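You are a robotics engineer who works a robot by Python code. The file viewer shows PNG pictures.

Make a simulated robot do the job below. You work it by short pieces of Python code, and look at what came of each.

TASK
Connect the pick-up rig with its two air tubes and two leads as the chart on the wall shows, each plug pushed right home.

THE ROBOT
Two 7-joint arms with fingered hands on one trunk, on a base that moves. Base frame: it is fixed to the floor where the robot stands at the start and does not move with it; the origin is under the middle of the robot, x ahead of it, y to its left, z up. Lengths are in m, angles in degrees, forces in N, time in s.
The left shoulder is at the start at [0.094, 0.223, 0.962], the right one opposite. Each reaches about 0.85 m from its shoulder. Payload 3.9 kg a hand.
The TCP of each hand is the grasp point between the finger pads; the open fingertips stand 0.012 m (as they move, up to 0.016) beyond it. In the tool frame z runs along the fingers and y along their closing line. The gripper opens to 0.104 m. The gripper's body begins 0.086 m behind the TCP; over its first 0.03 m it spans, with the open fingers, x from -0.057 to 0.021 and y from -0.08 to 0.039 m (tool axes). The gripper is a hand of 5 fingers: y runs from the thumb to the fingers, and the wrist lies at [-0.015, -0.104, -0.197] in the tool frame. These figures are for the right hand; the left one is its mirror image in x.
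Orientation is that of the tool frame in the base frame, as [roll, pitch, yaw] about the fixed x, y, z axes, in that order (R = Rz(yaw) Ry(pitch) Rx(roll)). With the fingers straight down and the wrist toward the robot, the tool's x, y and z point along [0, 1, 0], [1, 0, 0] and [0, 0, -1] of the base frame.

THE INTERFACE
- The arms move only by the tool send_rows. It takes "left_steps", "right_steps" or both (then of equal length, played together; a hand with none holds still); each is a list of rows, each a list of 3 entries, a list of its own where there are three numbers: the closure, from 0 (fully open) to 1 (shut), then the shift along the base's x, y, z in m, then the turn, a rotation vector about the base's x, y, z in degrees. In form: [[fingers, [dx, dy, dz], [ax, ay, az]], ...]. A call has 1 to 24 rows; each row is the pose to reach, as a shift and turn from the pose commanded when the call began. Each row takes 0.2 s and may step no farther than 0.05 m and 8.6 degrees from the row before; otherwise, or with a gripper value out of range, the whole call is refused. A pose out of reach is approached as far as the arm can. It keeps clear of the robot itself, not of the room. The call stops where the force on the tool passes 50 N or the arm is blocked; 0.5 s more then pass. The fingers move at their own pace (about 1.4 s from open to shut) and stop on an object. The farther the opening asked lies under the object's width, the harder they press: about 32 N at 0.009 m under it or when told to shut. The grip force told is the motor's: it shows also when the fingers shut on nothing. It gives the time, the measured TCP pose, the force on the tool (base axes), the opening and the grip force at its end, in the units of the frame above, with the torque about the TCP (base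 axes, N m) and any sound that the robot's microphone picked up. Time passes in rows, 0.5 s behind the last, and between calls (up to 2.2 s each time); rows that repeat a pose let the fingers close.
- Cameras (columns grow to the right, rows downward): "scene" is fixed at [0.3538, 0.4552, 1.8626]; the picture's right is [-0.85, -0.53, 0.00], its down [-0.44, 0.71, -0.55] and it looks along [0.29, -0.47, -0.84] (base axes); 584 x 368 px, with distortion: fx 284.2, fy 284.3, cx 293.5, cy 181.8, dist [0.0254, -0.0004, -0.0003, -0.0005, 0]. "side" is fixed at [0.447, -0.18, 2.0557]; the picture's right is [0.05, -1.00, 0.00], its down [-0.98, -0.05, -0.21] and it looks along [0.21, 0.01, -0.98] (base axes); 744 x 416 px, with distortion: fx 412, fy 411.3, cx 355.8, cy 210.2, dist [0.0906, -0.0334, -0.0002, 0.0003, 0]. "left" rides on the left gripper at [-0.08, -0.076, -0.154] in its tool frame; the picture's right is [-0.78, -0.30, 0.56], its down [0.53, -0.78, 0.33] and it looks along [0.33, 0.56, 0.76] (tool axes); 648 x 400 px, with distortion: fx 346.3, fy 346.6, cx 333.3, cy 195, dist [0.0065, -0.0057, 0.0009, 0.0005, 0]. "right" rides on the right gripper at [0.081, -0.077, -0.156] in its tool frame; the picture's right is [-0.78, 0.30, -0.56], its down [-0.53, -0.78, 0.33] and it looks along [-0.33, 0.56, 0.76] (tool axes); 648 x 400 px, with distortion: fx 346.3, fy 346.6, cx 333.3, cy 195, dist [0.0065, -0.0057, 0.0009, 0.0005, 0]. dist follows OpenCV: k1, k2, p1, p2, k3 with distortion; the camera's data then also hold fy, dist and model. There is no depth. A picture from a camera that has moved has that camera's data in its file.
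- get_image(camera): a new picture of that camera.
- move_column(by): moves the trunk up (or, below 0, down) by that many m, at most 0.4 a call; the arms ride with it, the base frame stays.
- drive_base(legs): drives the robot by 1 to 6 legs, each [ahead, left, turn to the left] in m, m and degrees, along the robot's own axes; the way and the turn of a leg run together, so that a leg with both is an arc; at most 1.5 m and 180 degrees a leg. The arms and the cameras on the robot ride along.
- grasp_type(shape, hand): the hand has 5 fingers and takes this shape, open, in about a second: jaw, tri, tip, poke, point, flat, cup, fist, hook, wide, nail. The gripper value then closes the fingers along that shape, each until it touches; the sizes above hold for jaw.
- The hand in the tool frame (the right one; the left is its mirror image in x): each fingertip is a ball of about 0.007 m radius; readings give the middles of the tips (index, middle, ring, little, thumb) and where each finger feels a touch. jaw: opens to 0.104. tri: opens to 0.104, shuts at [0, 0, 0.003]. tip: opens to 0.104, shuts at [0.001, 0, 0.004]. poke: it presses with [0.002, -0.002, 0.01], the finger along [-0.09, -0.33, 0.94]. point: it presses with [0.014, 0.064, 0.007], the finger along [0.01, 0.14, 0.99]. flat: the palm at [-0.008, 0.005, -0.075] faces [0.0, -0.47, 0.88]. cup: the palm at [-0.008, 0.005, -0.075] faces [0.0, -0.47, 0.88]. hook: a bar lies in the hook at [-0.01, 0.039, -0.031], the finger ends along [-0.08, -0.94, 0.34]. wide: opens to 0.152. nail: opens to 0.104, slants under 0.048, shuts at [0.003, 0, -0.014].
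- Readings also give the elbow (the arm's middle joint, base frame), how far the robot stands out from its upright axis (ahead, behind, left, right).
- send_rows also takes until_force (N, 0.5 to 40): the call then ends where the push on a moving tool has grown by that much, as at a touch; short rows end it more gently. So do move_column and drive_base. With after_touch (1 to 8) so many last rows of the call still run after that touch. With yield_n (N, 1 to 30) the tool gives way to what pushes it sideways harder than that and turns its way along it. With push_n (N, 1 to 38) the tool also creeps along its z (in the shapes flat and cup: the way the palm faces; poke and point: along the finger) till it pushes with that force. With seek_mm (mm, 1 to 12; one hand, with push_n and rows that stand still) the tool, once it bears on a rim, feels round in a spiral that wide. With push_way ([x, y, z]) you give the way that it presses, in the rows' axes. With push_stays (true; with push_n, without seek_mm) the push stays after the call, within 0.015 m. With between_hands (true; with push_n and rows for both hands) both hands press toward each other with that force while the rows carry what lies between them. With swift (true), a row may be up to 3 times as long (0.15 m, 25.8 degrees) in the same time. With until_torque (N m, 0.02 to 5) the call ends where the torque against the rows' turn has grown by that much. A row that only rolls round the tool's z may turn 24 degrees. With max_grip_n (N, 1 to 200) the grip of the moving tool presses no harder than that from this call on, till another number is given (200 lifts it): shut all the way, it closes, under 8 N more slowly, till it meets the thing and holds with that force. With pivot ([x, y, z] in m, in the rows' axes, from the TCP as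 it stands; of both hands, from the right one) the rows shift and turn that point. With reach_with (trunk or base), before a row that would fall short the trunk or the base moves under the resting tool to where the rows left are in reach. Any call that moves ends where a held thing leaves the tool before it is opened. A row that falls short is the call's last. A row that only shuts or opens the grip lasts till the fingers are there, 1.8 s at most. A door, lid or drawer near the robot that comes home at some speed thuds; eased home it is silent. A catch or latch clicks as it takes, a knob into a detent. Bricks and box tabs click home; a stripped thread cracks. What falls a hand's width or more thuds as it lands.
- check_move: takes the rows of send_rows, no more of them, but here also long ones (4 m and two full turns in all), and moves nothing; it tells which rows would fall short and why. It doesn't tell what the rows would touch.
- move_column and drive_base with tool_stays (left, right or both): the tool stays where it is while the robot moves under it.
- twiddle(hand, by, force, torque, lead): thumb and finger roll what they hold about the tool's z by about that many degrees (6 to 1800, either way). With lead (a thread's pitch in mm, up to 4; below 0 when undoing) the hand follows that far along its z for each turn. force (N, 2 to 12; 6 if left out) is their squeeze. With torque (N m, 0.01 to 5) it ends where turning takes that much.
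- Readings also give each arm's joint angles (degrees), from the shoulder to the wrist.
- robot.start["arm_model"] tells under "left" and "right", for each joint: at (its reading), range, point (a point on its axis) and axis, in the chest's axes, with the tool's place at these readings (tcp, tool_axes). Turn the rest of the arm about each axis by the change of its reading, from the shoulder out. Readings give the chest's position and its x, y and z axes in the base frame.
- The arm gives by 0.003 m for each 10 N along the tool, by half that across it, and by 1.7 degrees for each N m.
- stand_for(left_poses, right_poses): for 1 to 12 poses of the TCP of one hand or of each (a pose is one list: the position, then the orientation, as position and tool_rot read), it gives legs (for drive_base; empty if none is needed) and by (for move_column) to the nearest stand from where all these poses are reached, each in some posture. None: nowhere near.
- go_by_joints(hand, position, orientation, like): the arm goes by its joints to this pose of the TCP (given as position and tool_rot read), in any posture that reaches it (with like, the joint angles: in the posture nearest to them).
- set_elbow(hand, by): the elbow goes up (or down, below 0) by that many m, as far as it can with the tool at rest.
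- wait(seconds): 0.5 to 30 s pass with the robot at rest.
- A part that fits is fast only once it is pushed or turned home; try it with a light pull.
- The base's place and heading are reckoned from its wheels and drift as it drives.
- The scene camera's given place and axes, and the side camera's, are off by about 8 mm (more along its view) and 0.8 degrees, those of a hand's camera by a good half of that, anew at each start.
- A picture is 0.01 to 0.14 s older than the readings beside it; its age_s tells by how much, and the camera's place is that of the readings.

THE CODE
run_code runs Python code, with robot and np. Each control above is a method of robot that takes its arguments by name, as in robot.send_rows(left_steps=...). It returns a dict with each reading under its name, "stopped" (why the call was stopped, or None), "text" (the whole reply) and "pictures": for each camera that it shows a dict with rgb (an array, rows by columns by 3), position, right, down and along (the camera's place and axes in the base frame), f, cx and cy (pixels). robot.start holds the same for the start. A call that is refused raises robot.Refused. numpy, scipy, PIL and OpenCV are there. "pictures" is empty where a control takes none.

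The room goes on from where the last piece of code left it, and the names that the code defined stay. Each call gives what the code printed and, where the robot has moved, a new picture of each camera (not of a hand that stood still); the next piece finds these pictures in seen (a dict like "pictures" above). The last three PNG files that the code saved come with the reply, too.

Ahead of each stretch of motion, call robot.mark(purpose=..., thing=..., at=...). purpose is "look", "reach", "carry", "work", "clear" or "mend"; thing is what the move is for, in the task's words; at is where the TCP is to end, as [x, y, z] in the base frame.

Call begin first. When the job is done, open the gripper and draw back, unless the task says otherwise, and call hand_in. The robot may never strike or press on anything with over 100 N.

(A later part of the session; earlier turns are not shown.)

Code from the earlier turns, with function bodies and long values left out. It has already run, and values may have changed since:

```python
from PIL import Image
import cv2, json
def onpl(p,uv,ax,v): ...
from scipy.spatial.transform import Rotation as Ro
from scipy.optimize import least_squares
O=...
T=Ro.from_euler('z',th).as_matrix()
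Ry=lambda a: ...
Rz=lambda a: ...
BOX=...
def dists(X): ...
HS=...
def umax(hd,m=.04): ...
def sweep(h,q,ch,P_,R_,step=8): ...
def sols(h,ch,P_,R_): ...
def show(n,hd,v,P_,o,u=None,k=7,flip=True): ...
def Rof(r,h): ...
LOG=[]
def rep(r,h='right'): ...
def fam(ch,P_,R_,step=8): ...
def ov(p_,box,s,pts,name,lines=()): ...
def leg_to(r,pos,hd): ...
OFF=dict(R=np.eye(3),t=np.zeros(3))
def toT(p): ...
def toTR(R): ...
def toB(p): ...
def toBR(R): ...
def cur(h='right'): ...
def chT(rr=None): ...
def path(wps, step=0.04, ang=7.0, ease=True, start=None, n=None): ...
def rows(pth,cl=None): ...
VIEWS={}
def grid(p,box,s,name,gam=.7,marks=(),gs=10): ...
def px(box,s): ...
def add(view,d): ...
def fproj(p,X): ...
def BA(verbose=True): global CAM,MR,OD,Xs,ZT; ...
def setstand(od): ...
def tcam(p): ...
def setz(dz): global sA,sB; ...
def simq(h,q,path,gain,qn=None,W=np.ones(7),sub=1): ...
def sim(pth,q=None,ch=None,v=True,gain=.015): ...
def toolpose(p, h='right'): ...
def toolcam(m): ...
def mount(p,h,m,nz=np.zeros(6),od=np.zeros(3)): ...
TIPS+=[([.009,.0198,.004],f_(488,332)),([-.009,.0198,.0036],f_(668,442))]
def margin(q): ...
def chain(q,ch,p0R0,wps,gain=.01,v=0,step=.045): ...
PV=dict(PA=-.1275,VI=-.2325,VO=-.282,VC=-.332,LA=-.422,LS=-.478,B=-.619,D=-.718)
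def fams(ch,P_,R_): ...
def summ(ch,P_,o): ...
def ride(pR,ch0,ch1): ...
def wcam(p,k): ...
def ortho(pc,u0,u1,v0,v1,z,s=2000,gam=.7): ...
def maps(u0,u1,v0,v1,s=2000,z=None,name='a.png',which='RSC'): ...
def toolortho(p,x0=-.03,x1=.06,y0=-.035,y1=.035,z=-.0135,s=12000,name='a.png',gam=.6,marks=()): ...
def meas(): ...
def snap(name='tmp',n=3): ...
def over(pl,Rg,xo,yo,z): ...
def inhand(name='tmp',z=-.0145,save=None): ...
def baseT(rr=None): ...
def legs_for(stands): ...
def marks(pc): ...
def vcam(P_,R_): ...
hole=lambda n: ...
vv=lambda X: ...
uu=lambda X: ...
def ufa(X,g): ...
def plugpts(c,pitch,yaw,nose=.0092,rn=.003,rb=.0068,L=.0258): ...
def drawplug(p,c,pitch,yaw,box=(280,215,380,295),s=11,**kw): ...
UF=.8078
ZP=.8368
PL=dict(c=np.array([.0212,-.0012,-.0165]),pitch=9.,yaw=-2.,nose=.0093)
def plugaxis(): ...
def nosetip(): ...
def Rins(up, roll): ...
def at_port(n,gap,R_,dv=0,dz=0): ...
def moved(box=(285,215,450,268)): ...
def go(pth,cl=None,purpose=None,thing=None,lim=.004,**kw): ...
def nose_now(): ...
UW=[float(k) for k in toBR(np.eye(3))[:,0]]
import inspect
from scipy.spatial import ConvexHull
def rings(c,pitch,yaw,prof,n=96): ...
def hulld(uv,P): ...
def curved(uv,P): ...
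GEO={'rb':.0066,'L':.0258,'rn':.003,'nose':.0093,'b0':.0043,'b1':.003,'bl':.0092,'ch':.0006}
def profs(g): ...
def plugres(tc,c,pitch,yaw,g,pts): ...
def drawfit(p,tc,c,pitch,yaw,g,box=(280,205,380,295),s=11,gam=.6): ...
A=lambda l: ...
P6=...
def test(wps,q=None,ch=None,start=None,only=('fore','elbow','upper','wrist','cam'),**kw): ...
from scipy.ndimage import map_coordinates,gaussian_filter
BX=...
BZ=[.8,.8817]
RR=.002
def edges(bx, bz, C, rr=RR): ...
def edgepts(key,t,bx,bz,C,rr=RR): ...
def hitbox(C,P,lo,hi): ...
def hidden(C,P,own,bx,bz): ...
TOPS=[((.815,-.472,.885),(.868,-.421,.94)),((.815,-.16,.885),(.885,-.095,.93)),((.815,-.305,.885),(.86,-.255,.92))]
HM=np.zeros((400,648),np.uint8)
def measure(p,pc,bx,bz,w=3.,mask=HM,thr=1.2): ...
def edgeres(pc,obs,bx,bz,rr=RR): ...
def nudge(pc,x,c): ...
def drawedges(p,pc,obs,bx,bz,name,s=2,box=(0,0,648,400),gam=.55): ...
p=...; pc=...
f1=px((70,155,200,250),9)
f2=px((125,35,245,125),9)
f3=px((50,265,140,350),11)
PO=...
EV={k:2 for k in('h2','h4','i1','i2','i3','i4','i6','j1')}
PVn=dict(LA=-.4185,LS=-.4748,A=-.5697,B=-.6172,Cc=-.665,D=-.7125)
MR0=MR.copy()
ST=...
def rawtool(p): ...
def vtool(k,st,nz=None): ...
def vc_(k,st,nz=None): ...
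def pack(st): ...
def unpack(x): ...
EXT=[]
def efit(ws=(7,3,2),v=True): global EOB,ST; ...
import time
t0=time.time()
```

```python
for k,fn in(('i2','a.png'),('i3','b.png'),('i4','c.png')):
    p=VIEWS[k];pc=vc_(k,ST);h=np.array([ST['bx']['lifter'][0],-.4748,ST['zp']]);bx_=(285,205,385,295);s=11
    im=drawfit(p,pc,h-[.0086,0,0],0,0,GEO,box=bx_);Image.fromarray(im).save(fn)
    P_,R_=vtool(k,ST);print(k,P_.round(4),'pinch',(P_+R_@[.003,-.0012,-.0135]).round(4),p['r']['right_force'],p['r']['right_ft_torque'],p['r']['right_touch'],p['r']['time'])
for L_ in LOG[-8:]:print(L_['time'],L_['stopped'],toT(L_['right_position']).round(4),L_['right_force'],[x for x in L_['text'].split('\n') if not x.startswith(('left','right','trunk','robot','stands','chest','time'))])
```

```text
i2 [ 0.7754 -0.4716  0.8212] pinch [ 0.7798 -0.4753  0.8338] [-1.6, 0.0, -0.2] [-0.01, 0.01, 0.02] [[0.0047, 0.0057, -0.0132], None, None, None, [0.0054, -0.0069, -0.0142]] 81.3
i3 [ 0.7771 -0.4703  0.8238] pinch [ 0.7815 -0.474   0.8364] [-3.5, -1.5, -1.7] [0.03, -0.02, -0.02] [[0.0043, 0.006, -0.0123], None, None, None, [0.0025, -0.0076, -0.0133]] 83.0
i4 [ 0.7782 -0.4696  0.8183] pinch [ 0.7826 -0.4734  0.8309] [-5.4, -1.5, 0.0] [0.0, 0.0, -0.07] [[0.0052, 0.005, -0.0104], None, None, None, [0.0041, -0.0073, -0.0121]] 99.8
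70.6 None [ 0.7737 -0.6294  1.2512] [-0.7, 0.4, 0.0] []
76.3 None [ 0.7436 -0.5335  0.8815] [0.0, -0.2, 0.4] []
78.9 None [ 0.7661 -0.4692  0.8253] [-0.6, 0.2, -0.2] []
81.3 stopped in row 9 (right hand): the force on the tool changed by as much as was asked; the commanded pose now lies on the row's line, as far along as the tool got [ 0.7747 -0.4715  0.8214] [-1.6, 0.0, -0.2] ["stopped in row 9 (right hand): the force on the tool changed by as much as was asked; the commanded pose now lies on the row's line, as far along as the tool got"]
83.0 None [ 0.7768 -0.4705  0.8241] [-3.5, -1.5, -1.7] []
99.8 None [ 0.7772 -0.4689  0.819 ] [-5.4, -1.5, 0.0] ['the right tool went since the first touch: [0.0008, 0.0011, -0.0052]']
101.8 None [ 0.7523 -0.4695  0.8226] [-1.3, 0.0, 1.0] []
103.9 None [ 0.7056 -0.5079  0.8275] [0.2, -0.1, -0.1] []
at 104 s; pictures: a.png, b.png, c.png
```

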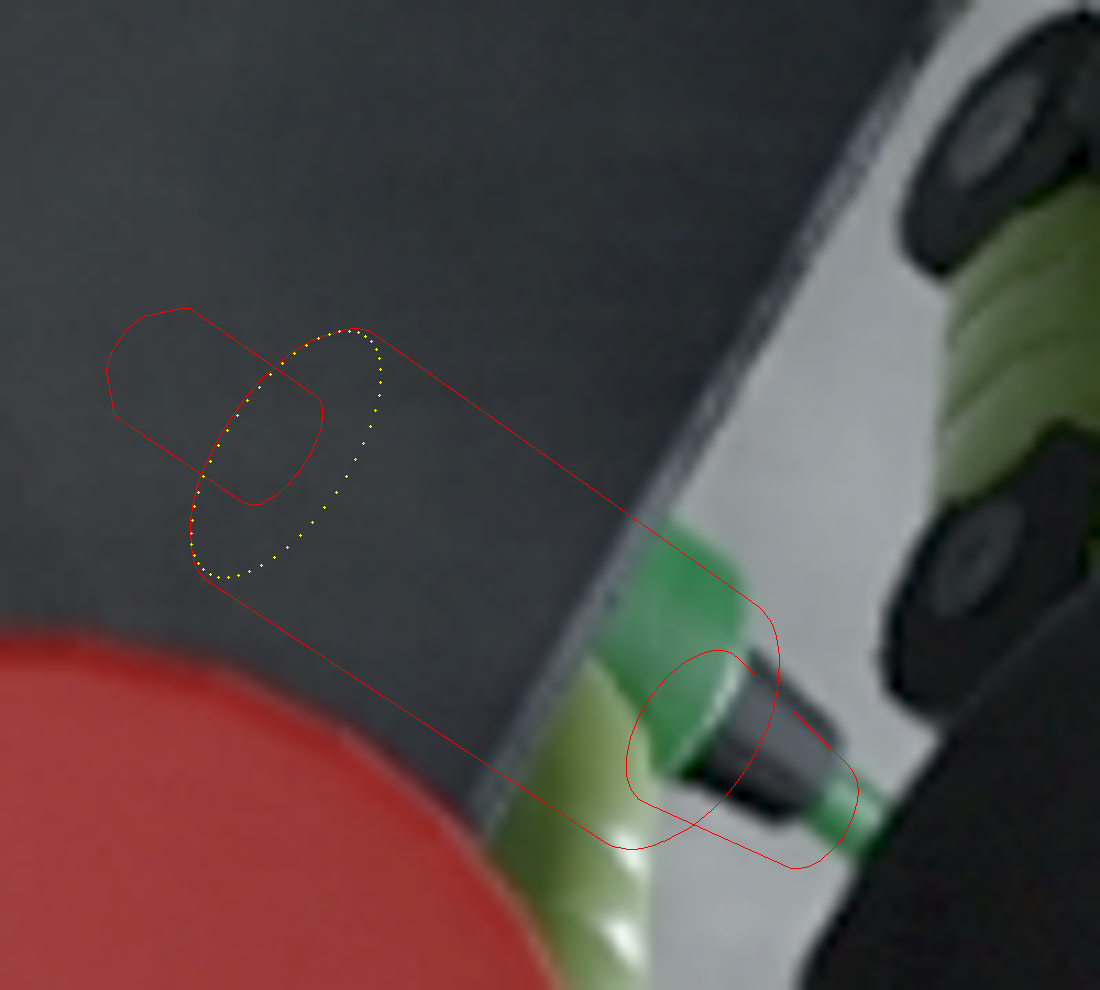

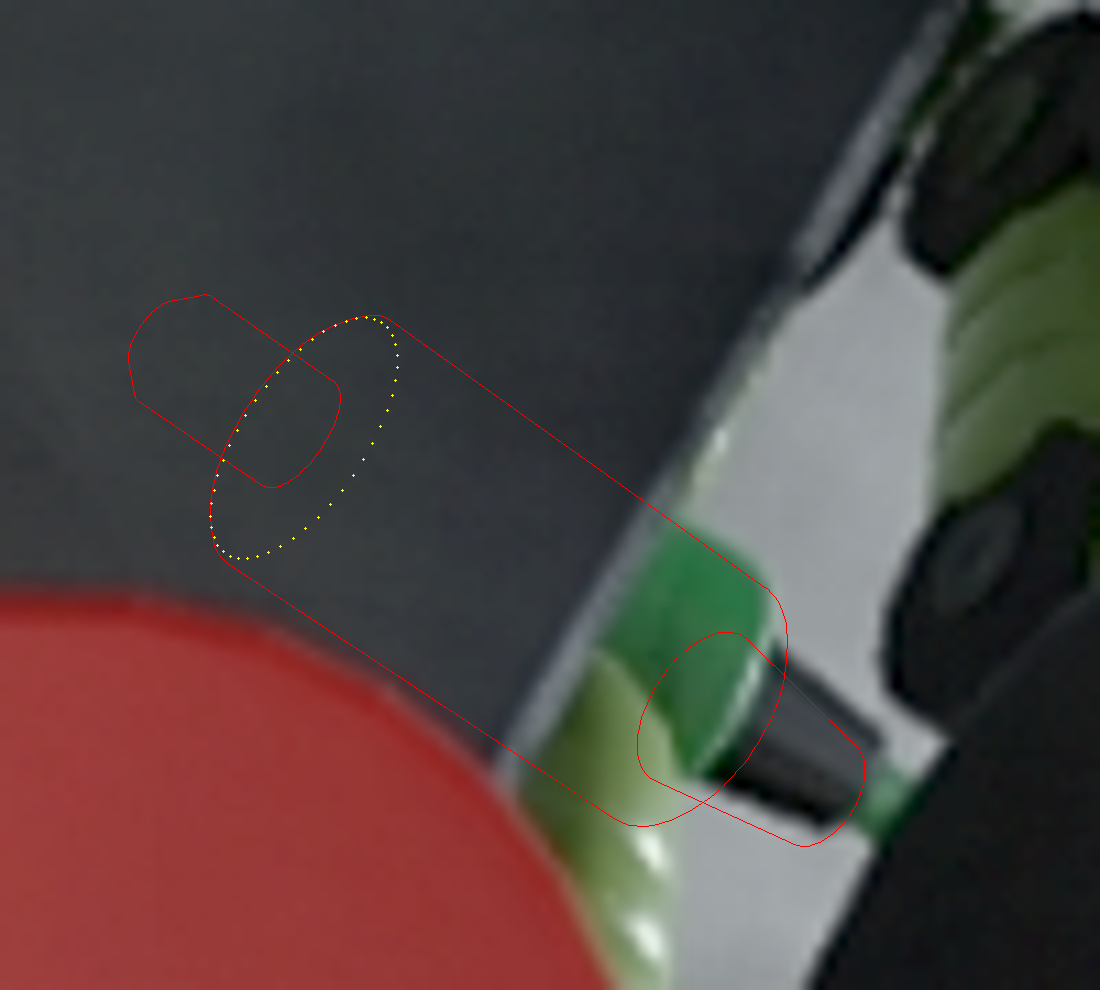

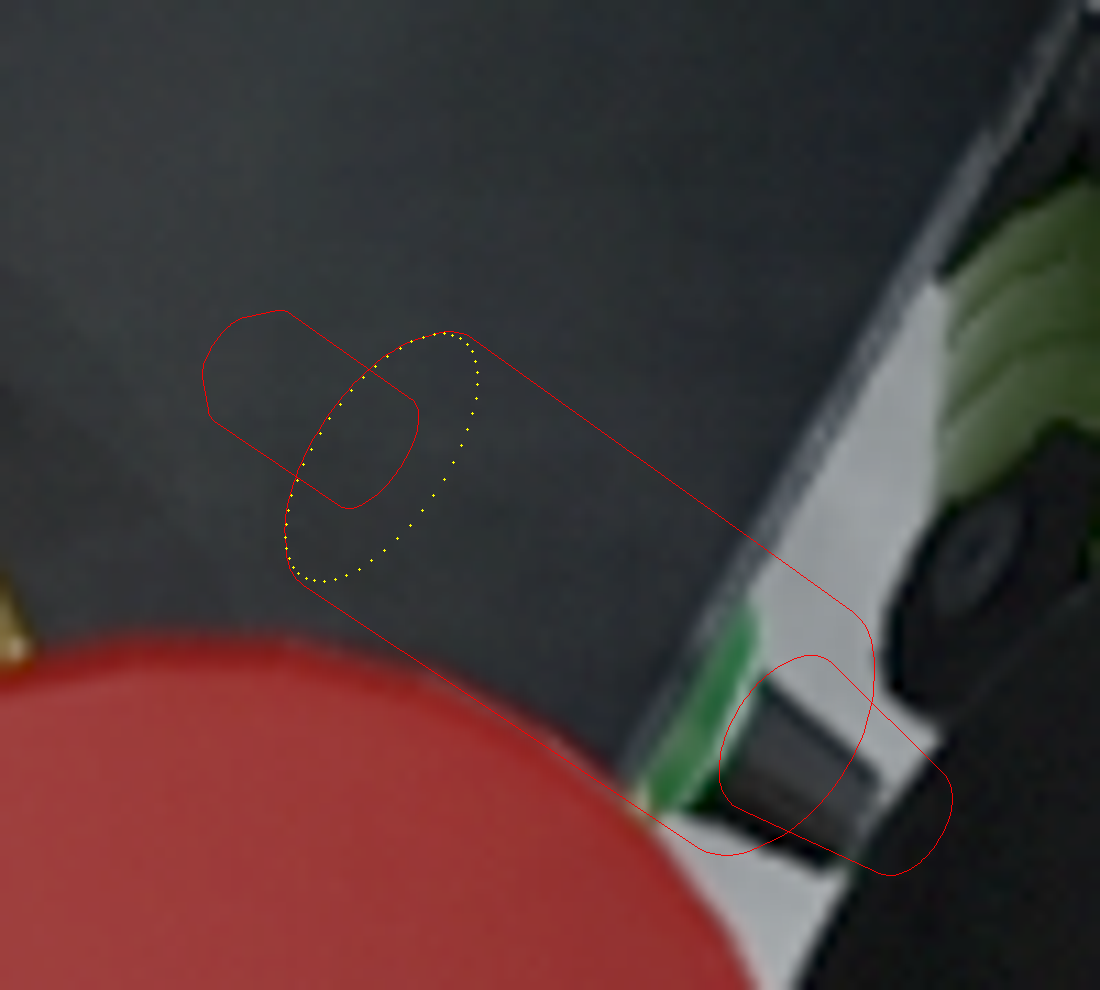

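```python
def adopt(stand):
    global MR,UF,ZP,UW
    MR=MR0+ST['m'];UF=float(ST['bx']['lifter'][0]);ZP=float(ST['zp']);setod(ST['od'][stand])
def setod(od):
    global UW
    Z=Rz(np.degrees(od[2]));c0=np.array([.8,-.4,0]);OFF['R']=Z;OFF['t']=c0-Z@c0+np.r_[od[:2],0];UW=[float(k) for k in T@Z.T@[1,0,0]]
adopt(2);PV.update(LA=-.4188,LS=-.4747,B=-.6169,D=-.7116)
for k in('pump','valve','lifter','ctl'):BOX[k][1][2]=.8845;BOX[k][0][0]=.8073
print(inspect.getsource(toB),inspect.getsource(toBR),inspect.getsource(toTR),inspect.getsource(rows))
THUMB=np.array([(309,400),(310,275),(316,264),(323,260),(334,260),(343,267),(347,278),(347,400)],np.float32)
def plugmeas(p,tc,c,pitch,yaw,g,w=2.,occ=(THUMB,),thr=3,xmax=366):
    im=gaussian_filter(255*(p['rgb']/255.)**.8,(.4,.4,0));hs={}
    for k,pf in profs(g).items():
        uv=fproj(tc,rings(c,pitch,yaw,pf));hs[k]=uv[ConvexHull(uv).vertices].astype(np.float32)
    out={}
    for k,h in hs.items():
        hh=np.vstack([h,h[:1]]);s=np.r_[0,np.cumsum(np.linalg.norm(np.diff(hh,axis=0),axis=1))];ss=np.arange(0,s[-1],1.6);F=lambda t:np.c_[np.interp(t%s[-1],s,hh[:,0]),np.interp(t%s[-1],s,hh[:,1])];U=F(ss);Tg=F(ss+.6)-F(ss-.6);Tg/=np.linalg.norm(Tg,axis=1)[:,None];L=[]
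        for uv,tg in zip(U,Tg):
            t_=(float(uv[0]),float(uv[1]))
            if uv[0]>xmax or any(cv2.pointPolygonTest(o,t_,True)>-1.5 for o in occ):continue
            if any(cv2.pointPolygonTest(hs[j],t_,True)>-1.5 for j in hs if j!=k and not(k=='body' and j=='boot')):continue
            nr=np.array([-tg[1],tg[0]]);sv=np.arange(-w-.5,w+.51,.125);pts=uv+sv[:,None,None]*nr+np.array([-.7,0,.7])[None,:,None]*tg
            pr=np.stack([map_coordinates(im[...,ch],[pts[...,1],pts[...,0]],order=3,prefilter=False).mean(1) for ch in range(3)],1);gr=np.linalg.norm(pr[8:]-pr[:-8],axis=1)/1.73;j=gr.argmax()
            if gr[j]<thr or j in(0,len(gr)-1):continue
            ww=np.clip(gr-.7*gr[j],0,None)*(abs(np.arange(len(gr))-j)<10);L.append(uv+nr*(ww@sv[4:-4]/ww.sum()))
        if L:out[k]=np.array(L)
    return out
def plugfit(name,g=None,x0=None,rim=None,free=(),pinch=None,save='a.png',ws=(3,2,1.5),box=(280,205,380,295),**kw):
    p=VIEWS[name];tc=toolcam(MR);g=dict(g or GEO);x=np.r_[PL['c'],PL['pitch']/1000,PL['yaw']/1000] if x0 is None else np.r_[x0[:3],x0[3]/1000,x0[4]/1000];x=np.r_[x,[g[k] for k in free]]
    if pinch is None:
        tt=p['r']['right_touch'];ft=p['r']['right_fingertips'];pinch=((np.array(tt[0])+tt[4])/2+(np.array(ft[0])+ft[4])/2)/2
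    for w in ws:
        pts=plugmeas(p,tc,x[:3],x[3]*1000,x[4]*1000,g,w,**kw)
        if rim is not None:pts['rim']=rim
        def res(x):
            g.update(zip(free,x[5:]));a_=Rz(x[4]*1000)@Ry(x[3]*1000)@[1,0,0];d=pinch-x[:3];d-=a_*(d@a_)
            return np.r_[plugres(tc,x[:3],x[3]*1000,x[4]*1000,g,pts)/.5,d[1]/.0003,d[2]/.0008]
        s_=least_squares(res,x,loss='cauchy',x_scale=.001);x=s_.x
    sd=np.sqrt(np.diag(np.linalg.inv(s_.jac.T@s_.jac)));a_=Rz(x[4]*1000)@Ry(x[3]*1000)@[1,0,0]
    print(name,'c',x[:3].round(4),'pitch %.1f(%.1f) yaw %.1f'%(x[3]*1000,sd[3]*1000,x[4]*1000),{k:round(g[k],5) for k in free},'at pinch',(x[:3]+a_*(pinch[0]-x[0])/a_[0]).round(4),'felt',np.round(pinch,4),'tip',(x[:3]+a_*g['nose']).round(4),'rms %.2f'%np.sqrt(np.mean(s_.fun**2)))
    if save:
        im=drawfit(p,tc,x[:3],x[3]*1000,x[4]*1000,g,box=box)
        for uv in np.vstack(list(pts.values())):cv2.circle(im,tuple(((uv+.5-box[:2])*11).round().astype(int).tolist()),2,(0,255,255),-1)
        Image.fromarray(im).save(save)
    return dict(c=x[:3],pitch=x[3]*1000,yaw=x[4]*1000,nose=g['nose']),g
fr=('rb','L','nose','b0','b1','rn')
a,g1_=plugfit('j1',rim=A([(385,400),(362,460),(320,530),(270,588)]),free=fr)
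b,g2_=plugfit('h4',x0=[.0212,-.0012,-.0165,9,-2],free=fr+('bl',),save='b.png')
c_,g3_=plugfit('i6',rim=P6['rim'],free=fr,save='c.png')
```

```text
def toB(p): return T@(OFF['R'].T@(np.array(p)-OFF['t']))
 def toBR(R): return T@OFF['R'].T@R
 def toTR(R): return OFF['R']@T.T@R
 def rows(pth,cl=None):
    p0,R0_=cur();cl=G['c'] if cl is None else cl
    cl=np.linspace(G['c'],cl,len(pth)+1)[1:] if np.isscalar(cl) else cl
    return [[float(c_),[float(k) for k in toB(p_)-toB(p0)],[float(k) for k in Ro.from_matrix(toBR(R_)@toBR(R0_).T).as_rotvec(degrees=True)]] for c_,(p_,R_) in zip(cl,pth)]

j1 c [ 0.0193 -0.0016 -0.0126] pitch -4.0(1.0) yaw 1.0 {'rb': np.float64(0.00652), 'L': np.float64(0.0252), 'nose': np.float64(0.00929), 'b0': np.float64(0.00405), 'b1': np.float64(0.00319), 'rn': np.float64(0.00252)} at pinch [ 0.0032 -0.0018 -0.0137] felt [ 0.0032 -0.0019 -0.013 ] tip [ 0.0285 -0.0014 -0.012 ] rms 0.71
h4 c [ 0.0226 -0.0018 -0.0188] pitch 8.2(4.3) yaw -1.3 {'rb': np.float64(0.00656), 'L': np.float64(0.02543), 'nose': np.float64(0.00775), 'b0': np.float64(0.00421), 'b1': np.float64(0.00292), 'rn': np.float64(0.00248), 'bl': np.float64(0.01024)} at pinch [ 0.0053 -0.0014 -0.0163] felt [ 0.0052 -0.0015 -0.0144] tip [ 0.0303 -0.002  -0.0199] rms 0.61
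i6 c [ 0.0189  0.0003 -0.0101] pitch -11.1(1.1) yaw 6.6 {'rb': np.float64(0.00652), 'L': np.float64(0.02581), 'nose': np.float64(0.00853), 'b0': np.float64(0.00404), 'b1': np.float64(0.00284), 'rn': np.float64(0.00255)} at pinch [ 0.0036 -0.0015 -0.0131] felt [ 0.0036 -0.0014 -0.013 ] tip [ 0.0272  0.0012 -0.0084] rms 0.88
at 104 s; pictures: a.png, b.png, c.png
```

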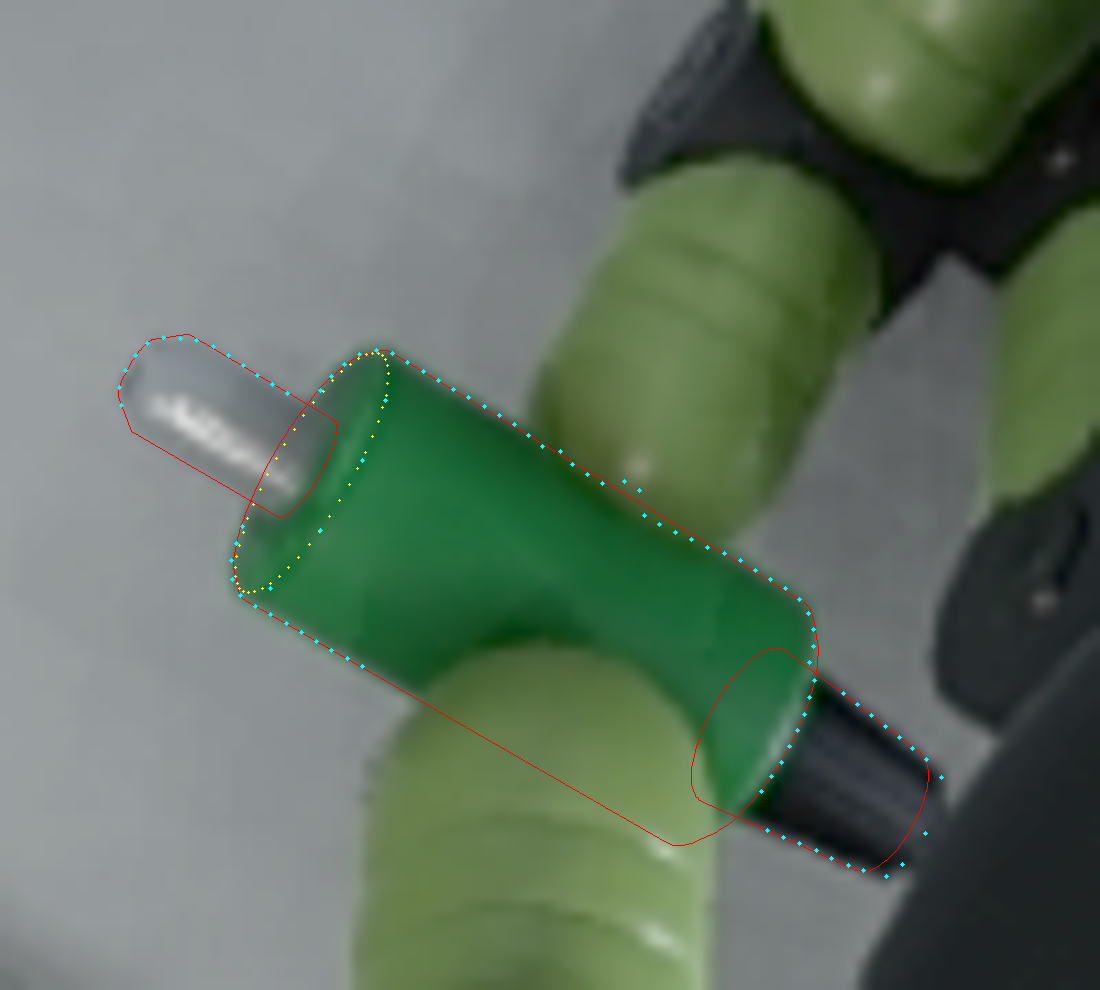

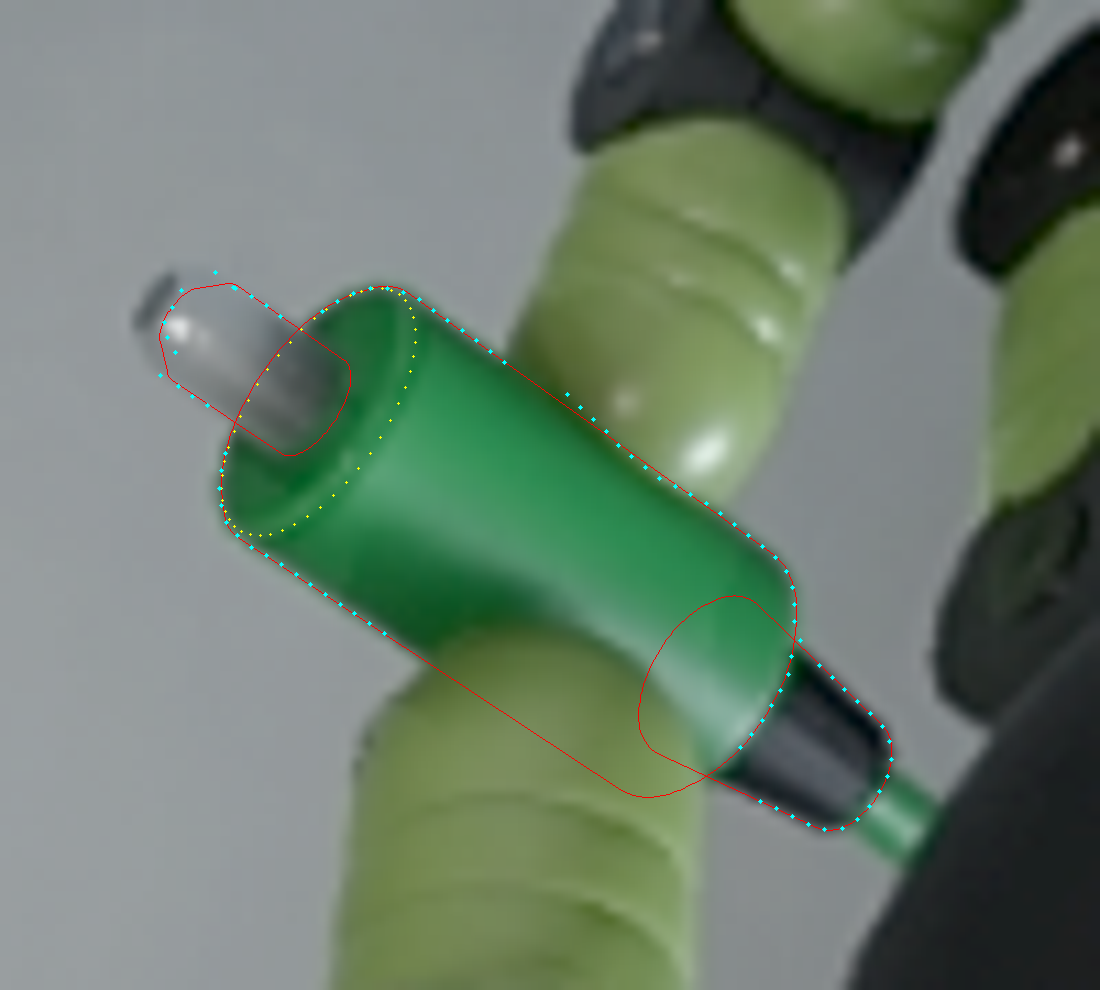

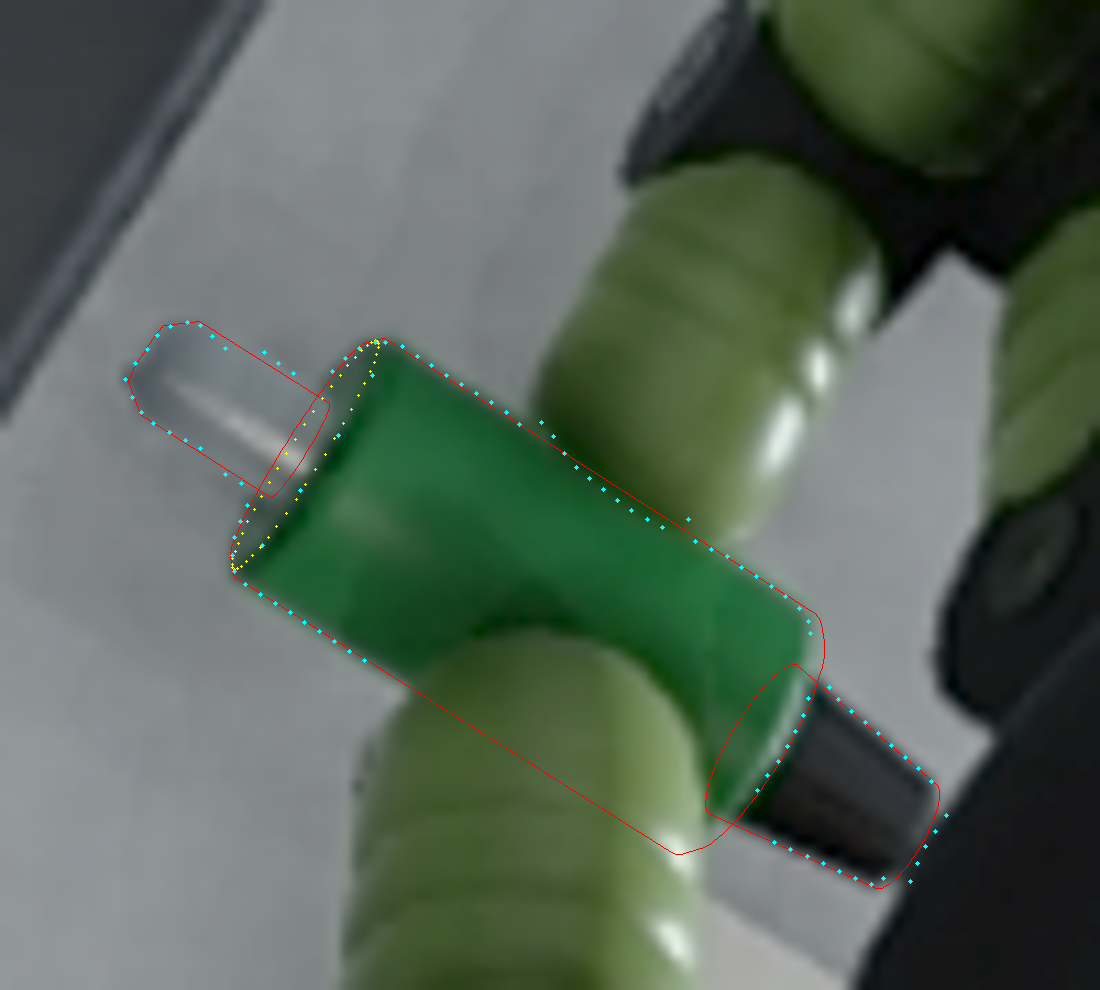

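```python
def tablefit(names,x0,g,free=(),ws=(4,2,1.5),cams=None,save='a.png',zs=.0004,ps=1.5,s=12,half=42,occ=()):
    # plug lying on the table; x0=(u,v,psi) of the body's front face
    g=dict(g);cams=cams or [vc_(k,ST) if k in EV else tcam(VIEWS[k]) for k in names];x=np.r_[x0[0],x0[1],.8+g['rb'],0,x0[2]/1000,[g[k] for k in free]]
    for w in ws:
        pts=[plugmeas(VIEWS[k],pc,x[:3],x[3]*1000,x[4]*1000,g,w,occ=occ,xmax=999) for k,pc in zip(names,cams)]
        def res(x):
            g.update(zip(free,x[5:]));return np.r_[np.concatenate([plugres(pc,x[:3],x[3]*1000,x[4]*1000,g,pt) for pc,pt in zip(cams,pts)])/.5,(x[2]-.8-g['rb'])/zs*2,x[3]*1000/ps*2]
        s_=least_squares(res,x,loss='cauchy',x_scale=.001);x=s_.x
    print(names,'front',x[:3].round(4),'pitch %.1f psi %.1f'%(x[3]*1000,x[4]*1000),{k:round(float(g[k]),5) for k in free},'rms %.2f'%np.sqrt(np.mean(s_.fun**2)))
    if save:
        a_=Rz(x[4]*1000)@[1,0,0];m=fproj(cams[0],x[:3]-a_*.012)[0].round().astype(int);box=(int(m[0]-half),int(m[1]-half),int(m[0]+half),int(m[1]+half))
        im=drawfit(VIEWS[names[0]],cams[0],x[:3],x[3]*1000,x[4]*1000,g,box=box,s=s)
        for uv in np.vstack(list(pts[0].values())):cv2.circle(im,tuple(((uv+.5-box[:2])*s).round().astype(int).tolist()),2,(0,255,255),-1)
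        Image.fromarray(im).save(save)
    return x[:3],x[4]*1000,g
GEO.update(rb=.0065,L=.025,nose=.0092,rn=.0025,b0=.0041,b1=.003,bl=.010)
pc=vc_('j1',ST);a=onpl(pc,(430,43),2,.8065);b=onpl(pc,(461,76),2,.8065);psi=np.degrees(np.arctan2(*(a-b)[[1,0]]));print(a,b,psi)
c0,ps0,g=tablefit(['j1'],(a[0],a[1],psi),GEO,free=fr+('bl','ch'))
for k,fn in(('i6','b.png'),('i1','c.png')):
    pc=vc_(k,ST);a=onpl(pc,{'i6':(462,71),'i1':(467,86)}[k],2,.8065);b=onpl(pc,{'i6':(471,103),'i1':(475,118)}[k],2,.8065);psi=np.degrees(np.arctan2(*(a-b)[[1,0]]))
    tablefit([k],(a[0],a[1],psi),GEO,free=fr+('bl','ch'),save=fn)
```

```text
[ 0.7291 -0.6414  0.8065] [ 0.7046 -0.6368  0.8065] -10.633774492111957
['j1'] front [ 0.7299 -0.6411  0.8065] pitch -0.3 psi -11.2 {'rb': 0.00654, 'L': 0.02583, 'nose': 0.00861, 'b0': 0.00432, 'b1': 0.00299, 'rn': 0.00255, 'bl': 0.0096, 'ch': 0.00097} rms 0.54
['i6'] front [ 0.7283 -0.6452  0.8067] pitch -0.2 psi -27.3 {'rb': 0.00671, 'L': 0.02566, 'nose': 0.00822, 'b0': 0.00414, 'b1': 0.00289, 'rn': 0.00049, 'bl': 0.0096, 'ch': 0.00117} rms 0.58
['i1'] front [ 0.7287 -0.6447  0.8065] pitch -0.1 psi -29.9 {'rb': 0.00645, 'L': 0.02556, 'nose': 0.00995, 'b0': 0.0043, 'b1': 0.00276, 'rn': 0.00052, 'bl': 0.00957, 'ch': 0.00073} rms 0.60
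at 104 s; pictures: a.png, b.png, c.png
```

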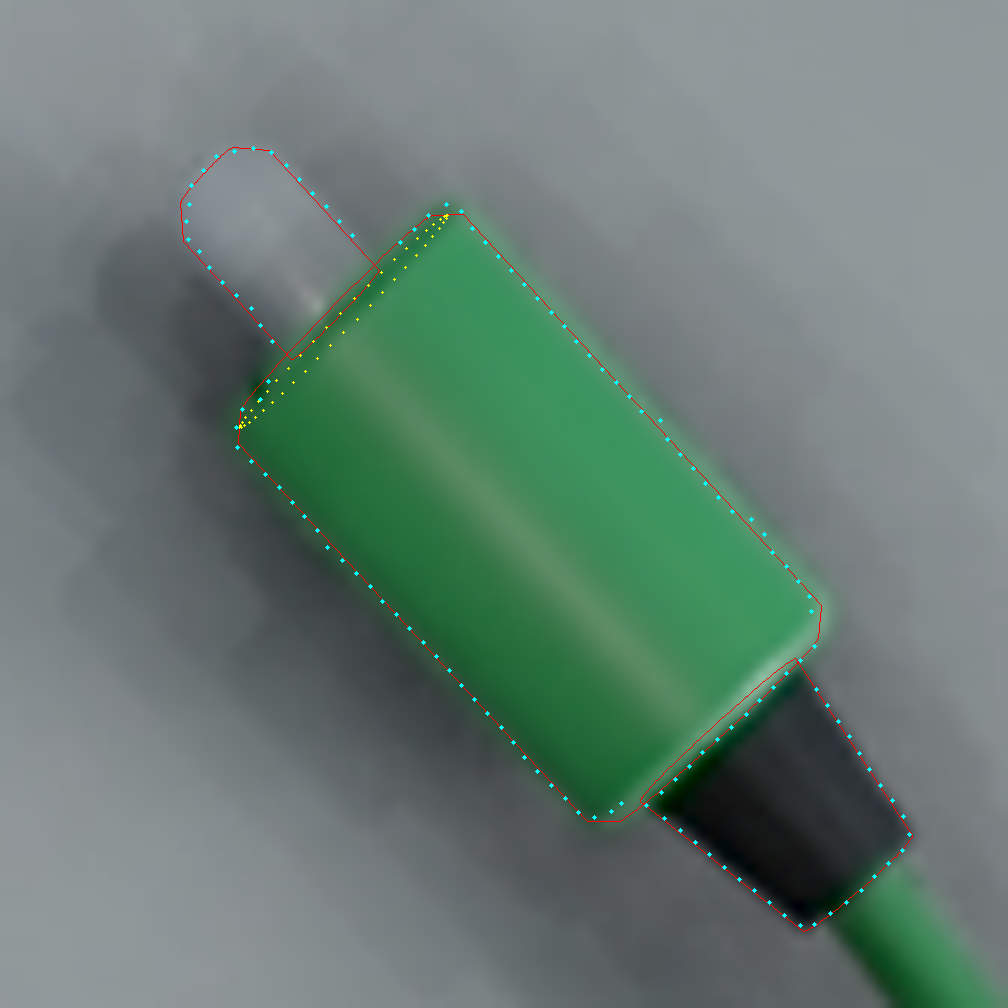

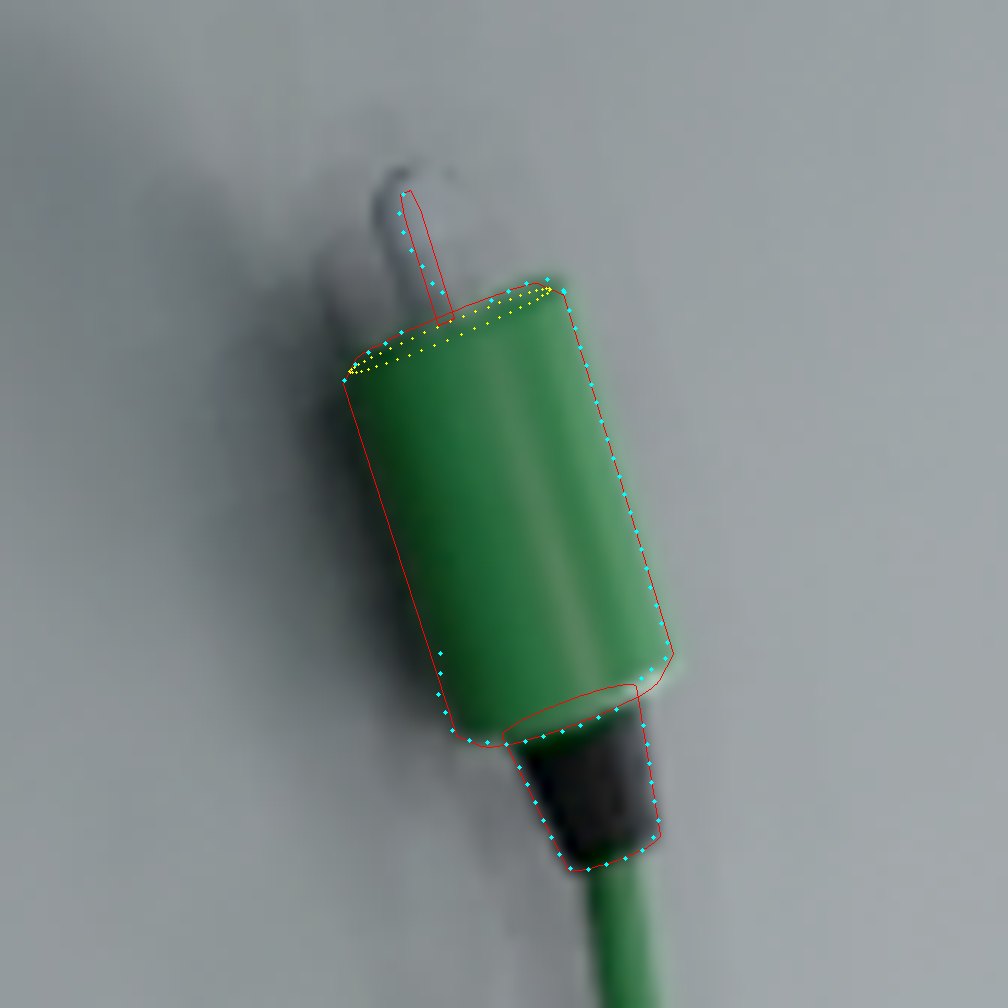

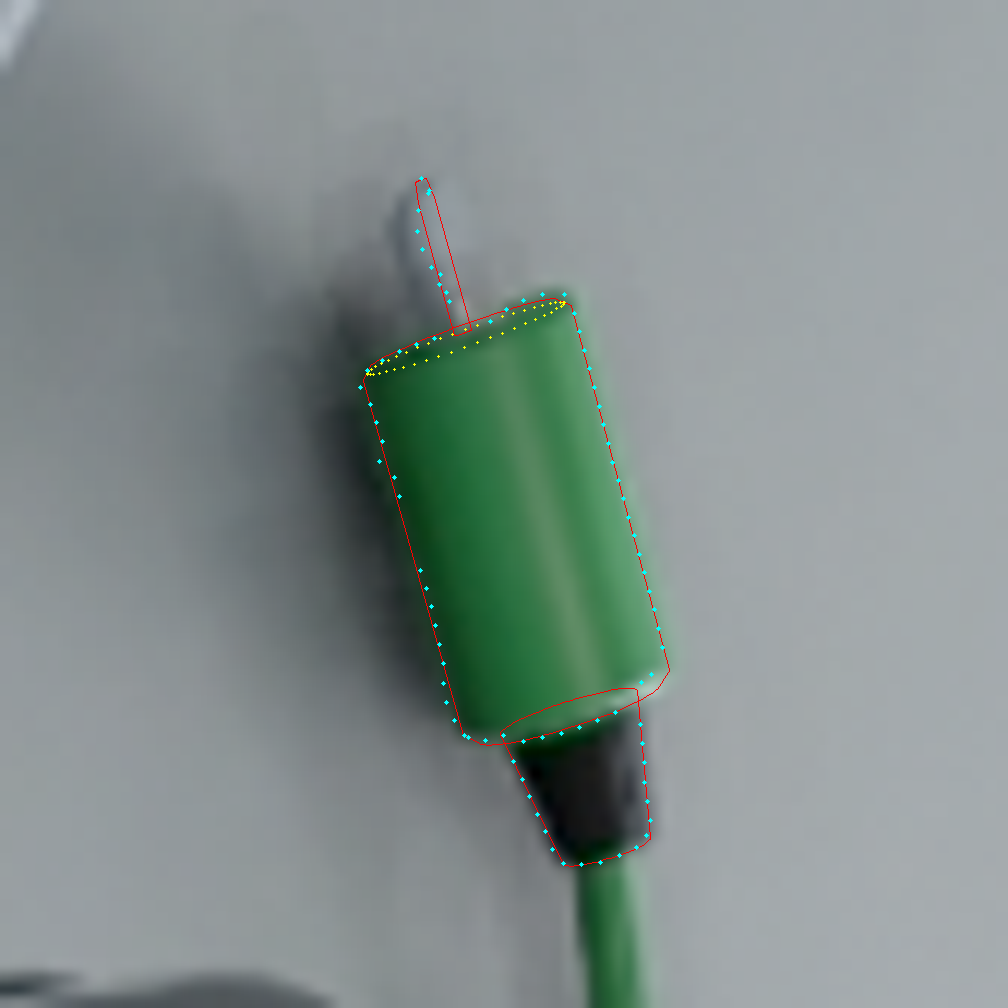

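```python
GEO.update(rb=.00652,L=.0258,nose=.0088,rn=.00255,b0=.0043,b1=.003,bl=.0096,ch=.0009)
a,_=plugfit('j1',xmax=362);a2,_=plugfit('j1',xmax=362,rim=A([(385,400),(362,460),(320,530),(270,588)]),save=None)
b,_=plugfit('h4',x0=[.0212,-.0012,-.0165,9,-2],save='b.png')
c_,_=plugfit('i6',save='c.png',xmax=362)
for k,pl in(('i2',b),('i1',b)):
    P_,R_=vtool(k,ST);print(k,(P_+R_@(pl['c']+Rz(pl['yaw'])@Ry(pl['pitch'])@[.0088,0,0])).round(4))
```

```text
j1 c [ 0.0195 -0.0013 -0.0121] pitch -4.3(1.3) yaw 1.1 {} at pinch [ 0.0032 -0.0017 -0.0133] felt [ 0.0032 -0.0019 -0.013 ] tip [ 0.0283 -0.0012 -0.0114] rms 0.55
j1 c [ 0.0196 -0.0016 -0.0127] pitch -2.8(0.9) yaw 0.4 {} at pinch [ 0.0032 -0.0017 -0.0135] felt [ 0.0032 -0.0019 -0.013 ] tip [ 0.0284 -0.0016 -0.0123] rms 0.55
h4 c [ 0.0229 -0.0018 -0.0186] pitch 7.1(0.6) yaw -0.8 {} at pinch [ 0.0053 -0.0015 -0.0164] felt [ 0.0052 -0.0015 -0.0144] tip [ 0.0316 -0.0019 -0.0197] rms 0.51
i6 c [ 0.0194 -0.0008 -0.0122] pitch -2.3(1.1) yaw 2.2 {} at pinch [ 0.0036 -0.0014 -0.0129] felt [ 0.0036 -0.0014 -0.013 ] tip [ 0.0282 -0.0004 -0.0119] rms 0.79
i2 [ 0.809  -0.476   0.8368]
i1 [ 0.7999 -0.4741  0.8402]
at 104 s; pictures: a.png, b.png, c.png
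```

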